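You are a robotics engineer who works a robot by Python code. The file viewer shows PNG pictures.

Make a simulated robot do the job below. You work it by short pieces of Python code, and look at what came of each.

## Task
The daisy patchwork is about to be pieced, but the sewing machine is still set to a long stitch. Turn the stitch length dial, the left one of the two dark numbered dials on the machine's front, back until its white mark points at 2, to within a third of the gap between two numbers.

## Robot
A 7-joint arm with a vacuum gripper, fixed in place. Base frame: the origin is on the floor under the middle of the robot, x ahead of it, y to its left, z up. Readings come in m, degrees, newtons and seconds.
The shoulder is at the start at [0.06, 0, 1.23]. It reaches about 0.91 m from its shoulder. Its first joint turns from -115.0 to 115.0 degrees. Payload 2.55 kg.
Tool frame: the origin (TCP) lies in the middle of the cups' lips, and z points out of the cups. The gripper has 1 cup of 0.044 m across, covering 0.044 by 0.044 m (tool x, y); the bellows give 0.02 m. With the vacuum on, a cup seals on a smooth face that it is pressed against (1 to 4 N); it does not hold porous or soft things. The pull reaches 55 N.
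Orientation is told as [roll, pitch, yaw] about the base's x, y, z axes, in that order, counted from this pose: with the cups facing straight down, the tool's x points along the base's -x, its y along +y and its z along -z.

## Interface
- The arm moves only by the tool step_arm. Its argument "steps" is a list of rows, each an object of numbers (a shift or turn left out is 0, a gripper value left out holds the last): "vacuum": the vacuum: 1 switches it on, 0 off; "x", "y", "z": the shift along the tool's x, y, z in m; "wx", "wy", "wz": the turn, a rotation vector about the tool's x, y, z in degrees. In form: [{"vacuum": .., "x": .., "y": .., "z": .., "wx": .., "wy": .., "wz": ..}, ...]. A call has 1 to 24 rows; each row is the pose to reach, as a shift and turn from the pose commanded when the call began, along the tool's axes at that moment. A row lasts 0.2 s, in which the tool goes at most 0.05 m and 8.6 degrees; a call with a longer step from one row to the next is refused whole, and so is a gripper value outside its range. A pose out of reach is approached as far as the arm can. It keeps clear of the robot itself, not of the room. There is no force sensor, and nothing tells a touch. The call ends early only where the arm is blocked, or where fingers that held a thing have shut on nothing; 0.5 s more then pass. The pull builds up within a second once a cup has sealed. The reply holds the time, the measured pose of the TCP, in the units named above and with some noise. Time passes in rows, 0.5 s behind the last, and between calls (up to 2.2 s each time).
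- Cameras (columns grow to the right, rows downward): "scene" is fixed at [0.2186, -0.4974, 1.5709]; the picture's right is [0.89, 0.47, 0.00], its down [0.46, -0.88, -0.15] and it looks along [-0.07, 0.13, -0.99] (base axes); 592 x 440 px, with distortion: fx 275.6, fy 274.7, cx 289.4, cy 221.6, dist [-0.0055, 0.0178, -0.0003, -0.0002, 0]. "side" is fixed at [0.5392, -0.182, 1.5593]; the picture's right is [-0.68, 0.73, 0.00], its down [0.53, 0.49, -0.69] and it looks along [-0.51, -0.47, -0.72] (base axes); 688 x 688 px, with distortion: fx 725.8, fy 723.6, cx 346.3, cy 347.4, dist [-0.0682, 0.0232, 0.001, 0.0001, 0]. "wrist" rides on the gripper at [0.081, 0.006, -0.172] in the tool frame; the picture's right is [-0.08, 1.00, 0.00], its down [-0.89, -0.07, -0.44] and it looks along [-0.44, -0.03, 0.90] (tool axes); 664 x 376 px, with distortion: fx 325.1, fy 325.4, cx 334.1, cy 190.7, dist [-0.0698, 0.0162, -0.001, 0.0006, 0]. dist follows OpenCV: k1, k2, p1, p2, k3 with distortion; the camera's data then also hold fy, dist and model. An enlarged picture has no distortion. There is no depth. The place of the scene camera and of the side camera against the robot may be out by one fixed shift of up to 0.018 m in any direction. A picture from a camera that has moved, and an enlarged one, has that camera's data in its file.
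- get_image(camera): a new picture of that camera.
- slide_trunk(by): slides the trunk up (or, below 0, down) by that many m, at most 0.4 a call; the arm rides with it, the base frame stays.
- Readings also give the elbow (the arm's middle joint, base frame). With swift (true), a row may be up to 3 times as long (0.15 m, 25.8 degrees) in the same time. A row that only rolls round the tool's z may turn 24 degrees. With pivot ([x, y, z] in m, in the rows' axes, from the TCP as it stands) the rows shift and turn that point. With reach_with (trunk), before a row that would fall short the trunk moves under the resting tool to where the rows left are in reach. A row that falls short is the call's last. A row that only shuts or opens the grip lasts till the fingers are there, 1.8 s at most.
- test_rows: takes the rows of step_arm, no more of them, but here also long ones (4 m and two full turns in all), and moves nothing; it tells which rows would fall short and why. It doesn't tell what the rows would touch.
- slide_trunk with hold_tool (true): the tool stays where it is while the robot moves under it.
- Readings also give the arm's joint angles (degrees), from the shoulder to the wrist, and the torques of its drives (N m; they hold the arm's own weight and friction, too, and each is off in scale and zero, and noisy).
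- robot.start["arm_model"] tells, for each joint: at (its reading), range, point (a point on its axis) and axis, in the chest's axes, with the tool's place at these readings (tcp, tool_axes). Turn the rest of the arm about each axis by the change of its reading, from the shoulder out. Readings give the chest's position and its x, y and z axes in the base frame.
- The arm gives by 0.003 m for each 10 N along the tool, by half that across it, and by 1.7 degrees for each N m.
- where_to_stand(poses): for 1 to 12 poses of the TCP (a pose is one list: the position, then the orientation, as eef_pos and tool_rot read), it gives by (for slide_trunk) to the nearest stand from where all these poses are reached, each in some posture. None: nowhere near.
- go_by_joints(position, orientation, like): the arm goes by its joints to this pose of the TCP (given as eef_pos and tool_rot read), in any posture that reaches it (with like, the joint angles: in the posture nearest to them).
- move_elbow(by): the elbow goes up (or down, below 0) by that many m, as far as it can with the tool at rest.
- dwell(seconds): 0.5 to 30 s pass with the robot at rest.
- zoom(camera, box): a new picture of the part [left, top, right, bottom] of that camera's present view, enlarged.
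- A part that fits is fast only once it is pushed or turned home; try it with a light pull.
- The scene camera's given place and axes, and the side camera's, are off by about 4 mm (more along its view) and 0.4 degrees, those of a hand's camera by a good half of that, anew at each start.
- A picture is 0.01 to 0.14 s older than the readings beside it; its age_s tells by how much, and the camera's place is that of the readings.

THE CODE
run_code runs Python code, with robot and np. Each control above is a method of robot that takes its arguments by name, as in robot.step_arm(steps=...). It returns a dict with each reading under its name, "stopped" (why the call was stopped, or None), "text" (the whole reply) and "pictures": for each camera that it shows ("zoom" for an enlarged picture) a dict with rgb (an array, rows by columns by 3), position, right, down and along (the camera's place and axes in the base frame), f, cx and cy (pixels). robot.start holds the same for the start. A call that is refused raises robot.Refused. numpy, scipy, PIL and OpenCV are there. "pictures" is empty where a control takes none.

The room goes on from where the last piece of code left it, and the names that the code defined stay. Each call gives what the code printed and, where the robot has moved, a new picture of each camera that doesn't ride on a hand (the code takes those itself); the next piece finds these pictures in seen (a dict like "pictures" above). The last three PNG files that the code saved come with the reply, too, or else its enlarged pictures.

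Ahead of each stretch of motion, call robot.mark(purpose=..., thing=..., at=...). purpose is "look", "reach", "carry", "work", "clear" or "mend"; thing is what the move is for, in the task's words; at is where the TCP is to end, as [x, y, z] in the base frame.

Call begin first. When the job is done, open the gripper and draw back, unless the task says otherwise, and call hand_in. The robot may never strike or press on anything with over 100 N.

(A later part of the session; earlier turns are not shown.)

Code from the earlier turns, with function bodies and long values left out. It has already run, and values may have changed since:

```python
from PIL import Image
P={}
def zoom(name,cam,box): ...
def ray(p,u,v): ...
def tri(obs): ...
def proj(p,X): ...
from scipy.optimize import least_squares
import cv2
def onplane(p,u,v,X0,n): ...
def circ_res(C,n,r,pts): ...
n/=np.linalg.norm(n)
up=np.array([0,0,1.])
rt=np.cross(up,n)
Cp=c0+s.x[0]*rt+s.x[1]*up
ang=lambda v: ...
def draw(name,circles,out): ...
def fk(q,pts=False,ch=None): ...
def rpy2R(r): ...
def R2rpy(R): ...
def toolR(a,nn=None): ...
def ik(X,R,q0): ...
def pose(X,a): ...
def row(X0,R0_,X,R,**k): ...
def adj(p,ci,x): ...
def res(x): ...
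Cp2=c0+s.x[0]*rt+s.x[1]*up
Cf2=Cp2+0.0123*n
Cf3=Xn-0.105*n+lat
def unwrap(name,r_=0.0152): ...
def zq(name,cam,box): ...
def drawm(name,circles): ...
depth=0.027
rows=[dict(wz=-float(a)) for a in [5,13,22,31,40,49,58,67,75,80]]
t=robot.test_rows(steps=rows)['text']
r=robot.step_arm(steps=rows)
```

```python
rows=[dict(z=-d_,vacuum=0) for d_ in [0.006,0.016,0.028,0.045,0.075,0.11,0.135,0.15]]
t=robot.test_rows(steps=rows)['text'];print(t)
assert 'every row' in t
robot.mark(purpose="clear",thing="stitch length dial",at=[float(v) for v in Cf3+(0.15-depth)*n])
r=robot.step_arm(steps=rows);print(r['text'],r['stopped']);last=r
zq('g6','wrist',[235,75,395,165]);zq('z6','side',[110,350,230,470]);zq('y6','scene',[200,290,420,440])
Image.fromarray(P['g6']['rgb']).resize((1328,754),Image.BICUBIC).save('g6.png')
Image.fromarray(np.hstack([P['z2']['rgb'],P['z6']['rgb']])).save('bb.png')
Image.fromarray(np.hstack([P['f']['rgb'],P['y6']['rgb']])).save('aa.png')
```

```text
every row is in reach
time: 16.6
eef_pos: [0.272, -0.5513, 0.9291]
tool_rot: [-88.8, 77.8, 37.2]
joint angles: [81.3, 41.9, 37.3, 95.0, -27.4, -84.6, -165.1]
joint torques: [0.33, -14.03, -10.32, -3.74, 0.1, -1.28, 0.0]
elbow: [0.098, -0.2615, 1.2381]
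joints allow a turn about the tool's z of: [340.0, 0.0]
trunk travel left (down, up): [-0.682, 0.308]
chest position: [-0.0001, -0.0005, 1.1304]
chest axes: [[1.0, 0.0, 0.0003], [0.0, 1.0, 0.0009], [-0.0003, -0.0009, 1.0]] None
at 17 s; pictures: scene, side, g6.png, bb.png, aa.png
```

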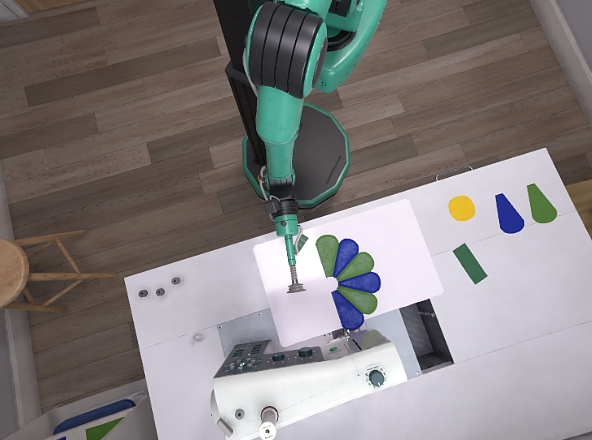

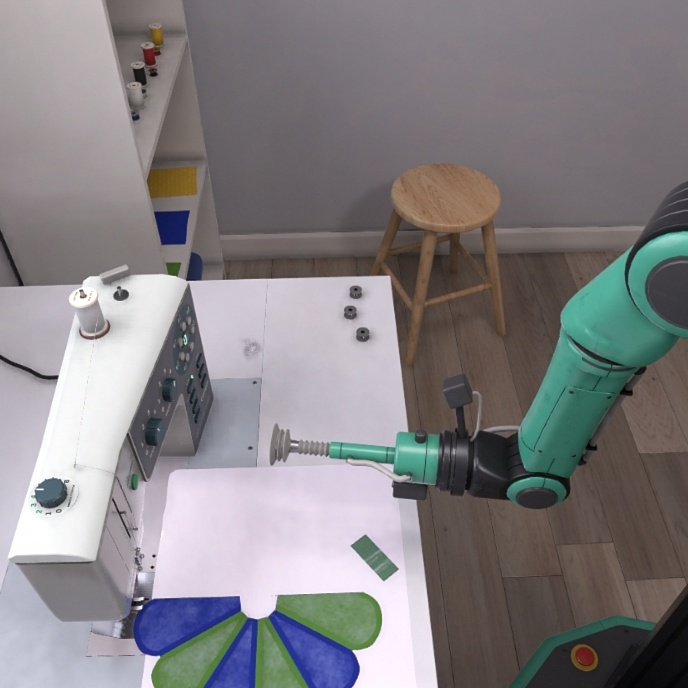

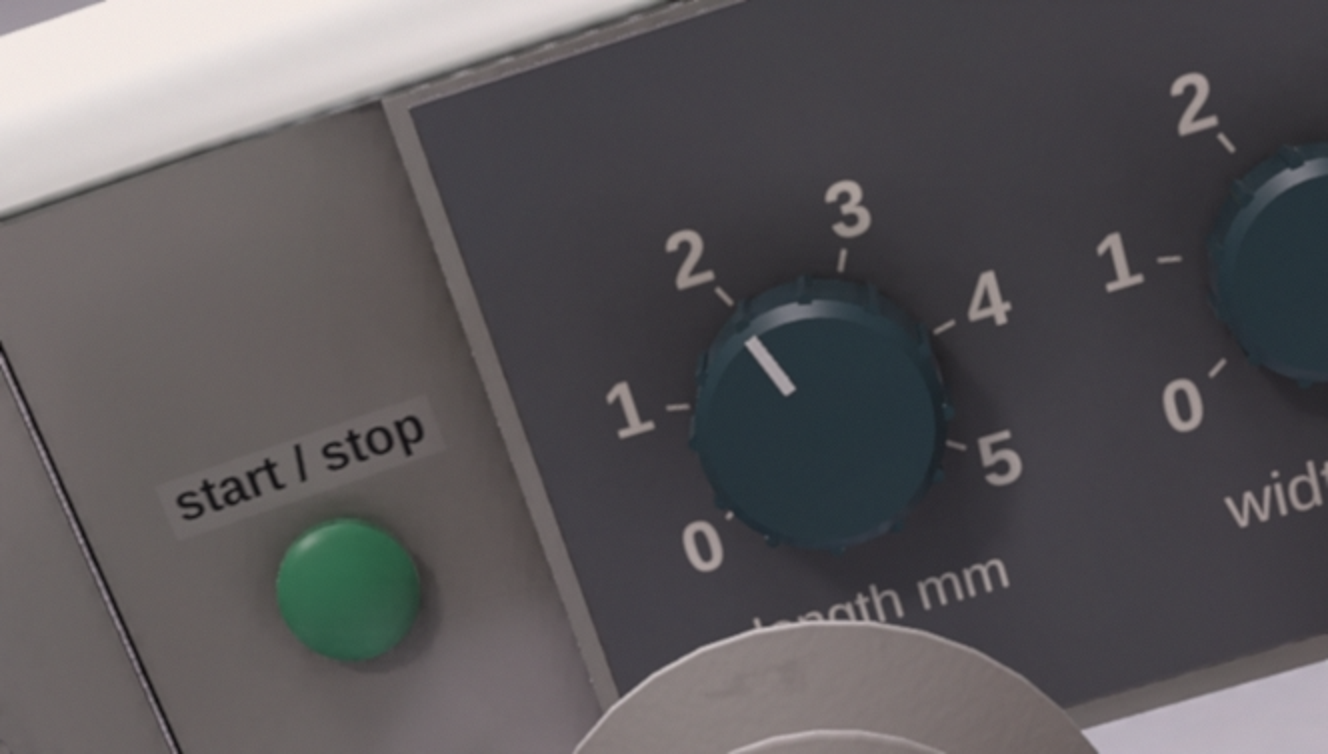

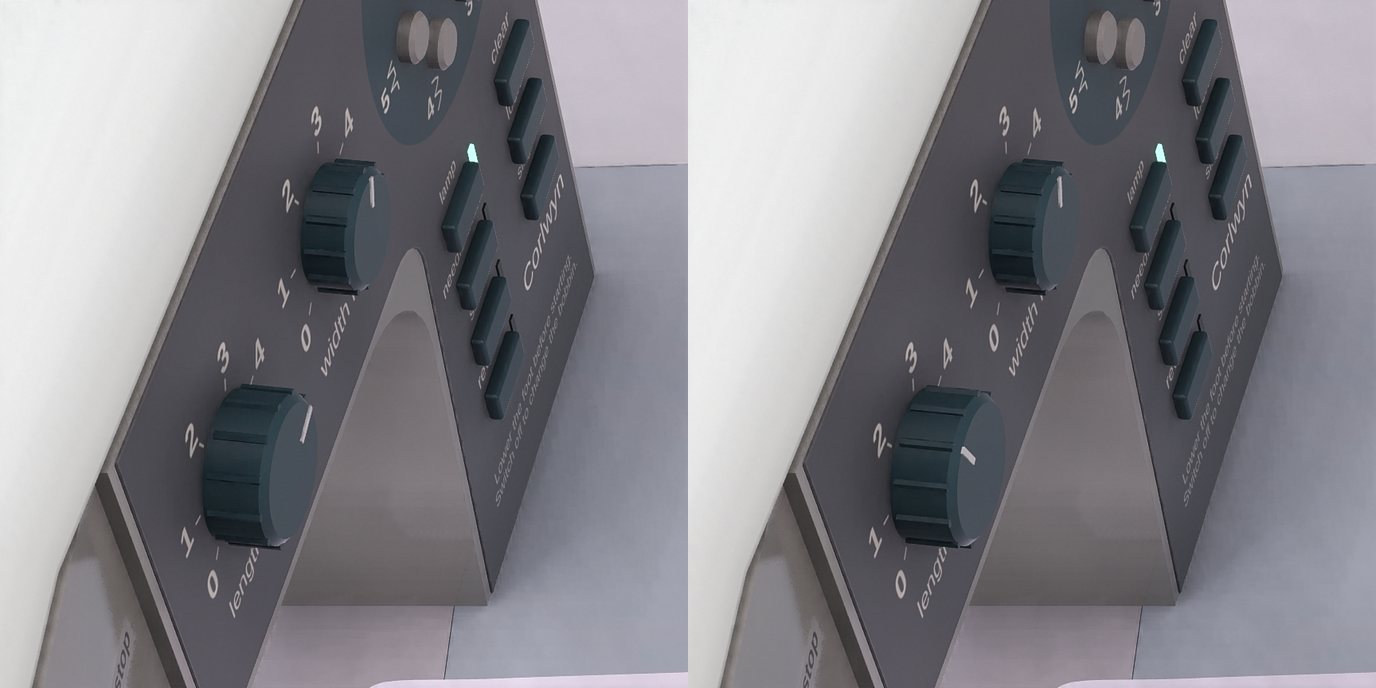

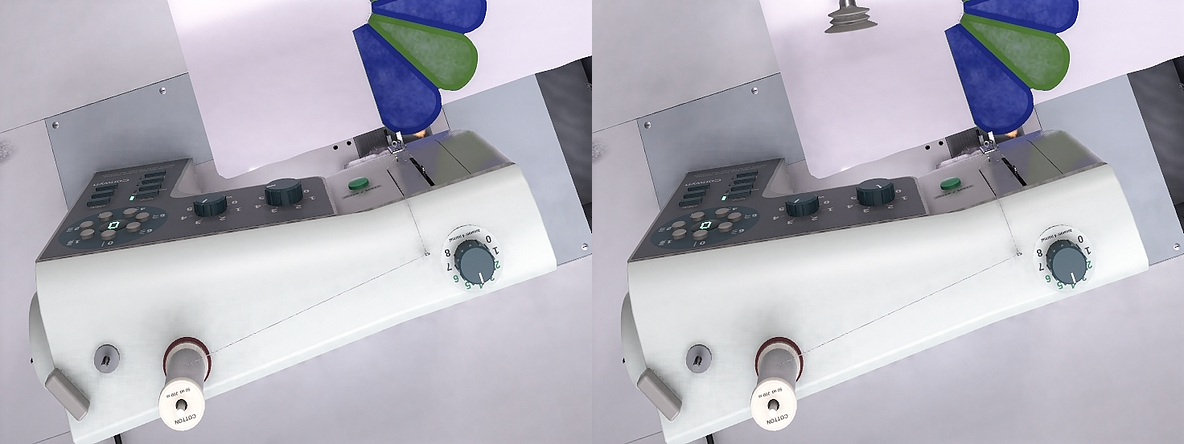

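```python
p=P['g6'];f_=lambda u,v,X0:onplane(p,u/2,v/2,X0,n)
m=ang(f_(750,340,Cf2)-f_(790,392,Cf2))
T=np.array([f_(u,v,Cp2) for u,v in [(678,407),(724,296),(842,261),(945,328),(956,445)]])
s=least_squares(lambda x:[np.linalg.norm(X-(Cp2+x[0]*rt+x[1]*up))-x[2] for X in T],[0,0,0.017]);c=Cp2+s.x[0]*rt+s.x[1]*up
ta=[ang(X-c) for X in T];print(m,ta,np.interp(m,ta,[1,2,3,4,5]))
```

```text
-20.31267251551172 [np.float64(-74.72651130545619), np.float64(-24.957953540680577), np.float64(25.070197995971217), np.float64(75.14674714779585), np.float64(124.0984967219788)] 2.092853341218606
at 17 s; pictures: none, as the robot has not moved
```

Request:
hand_in()

```text
Handed in.
```

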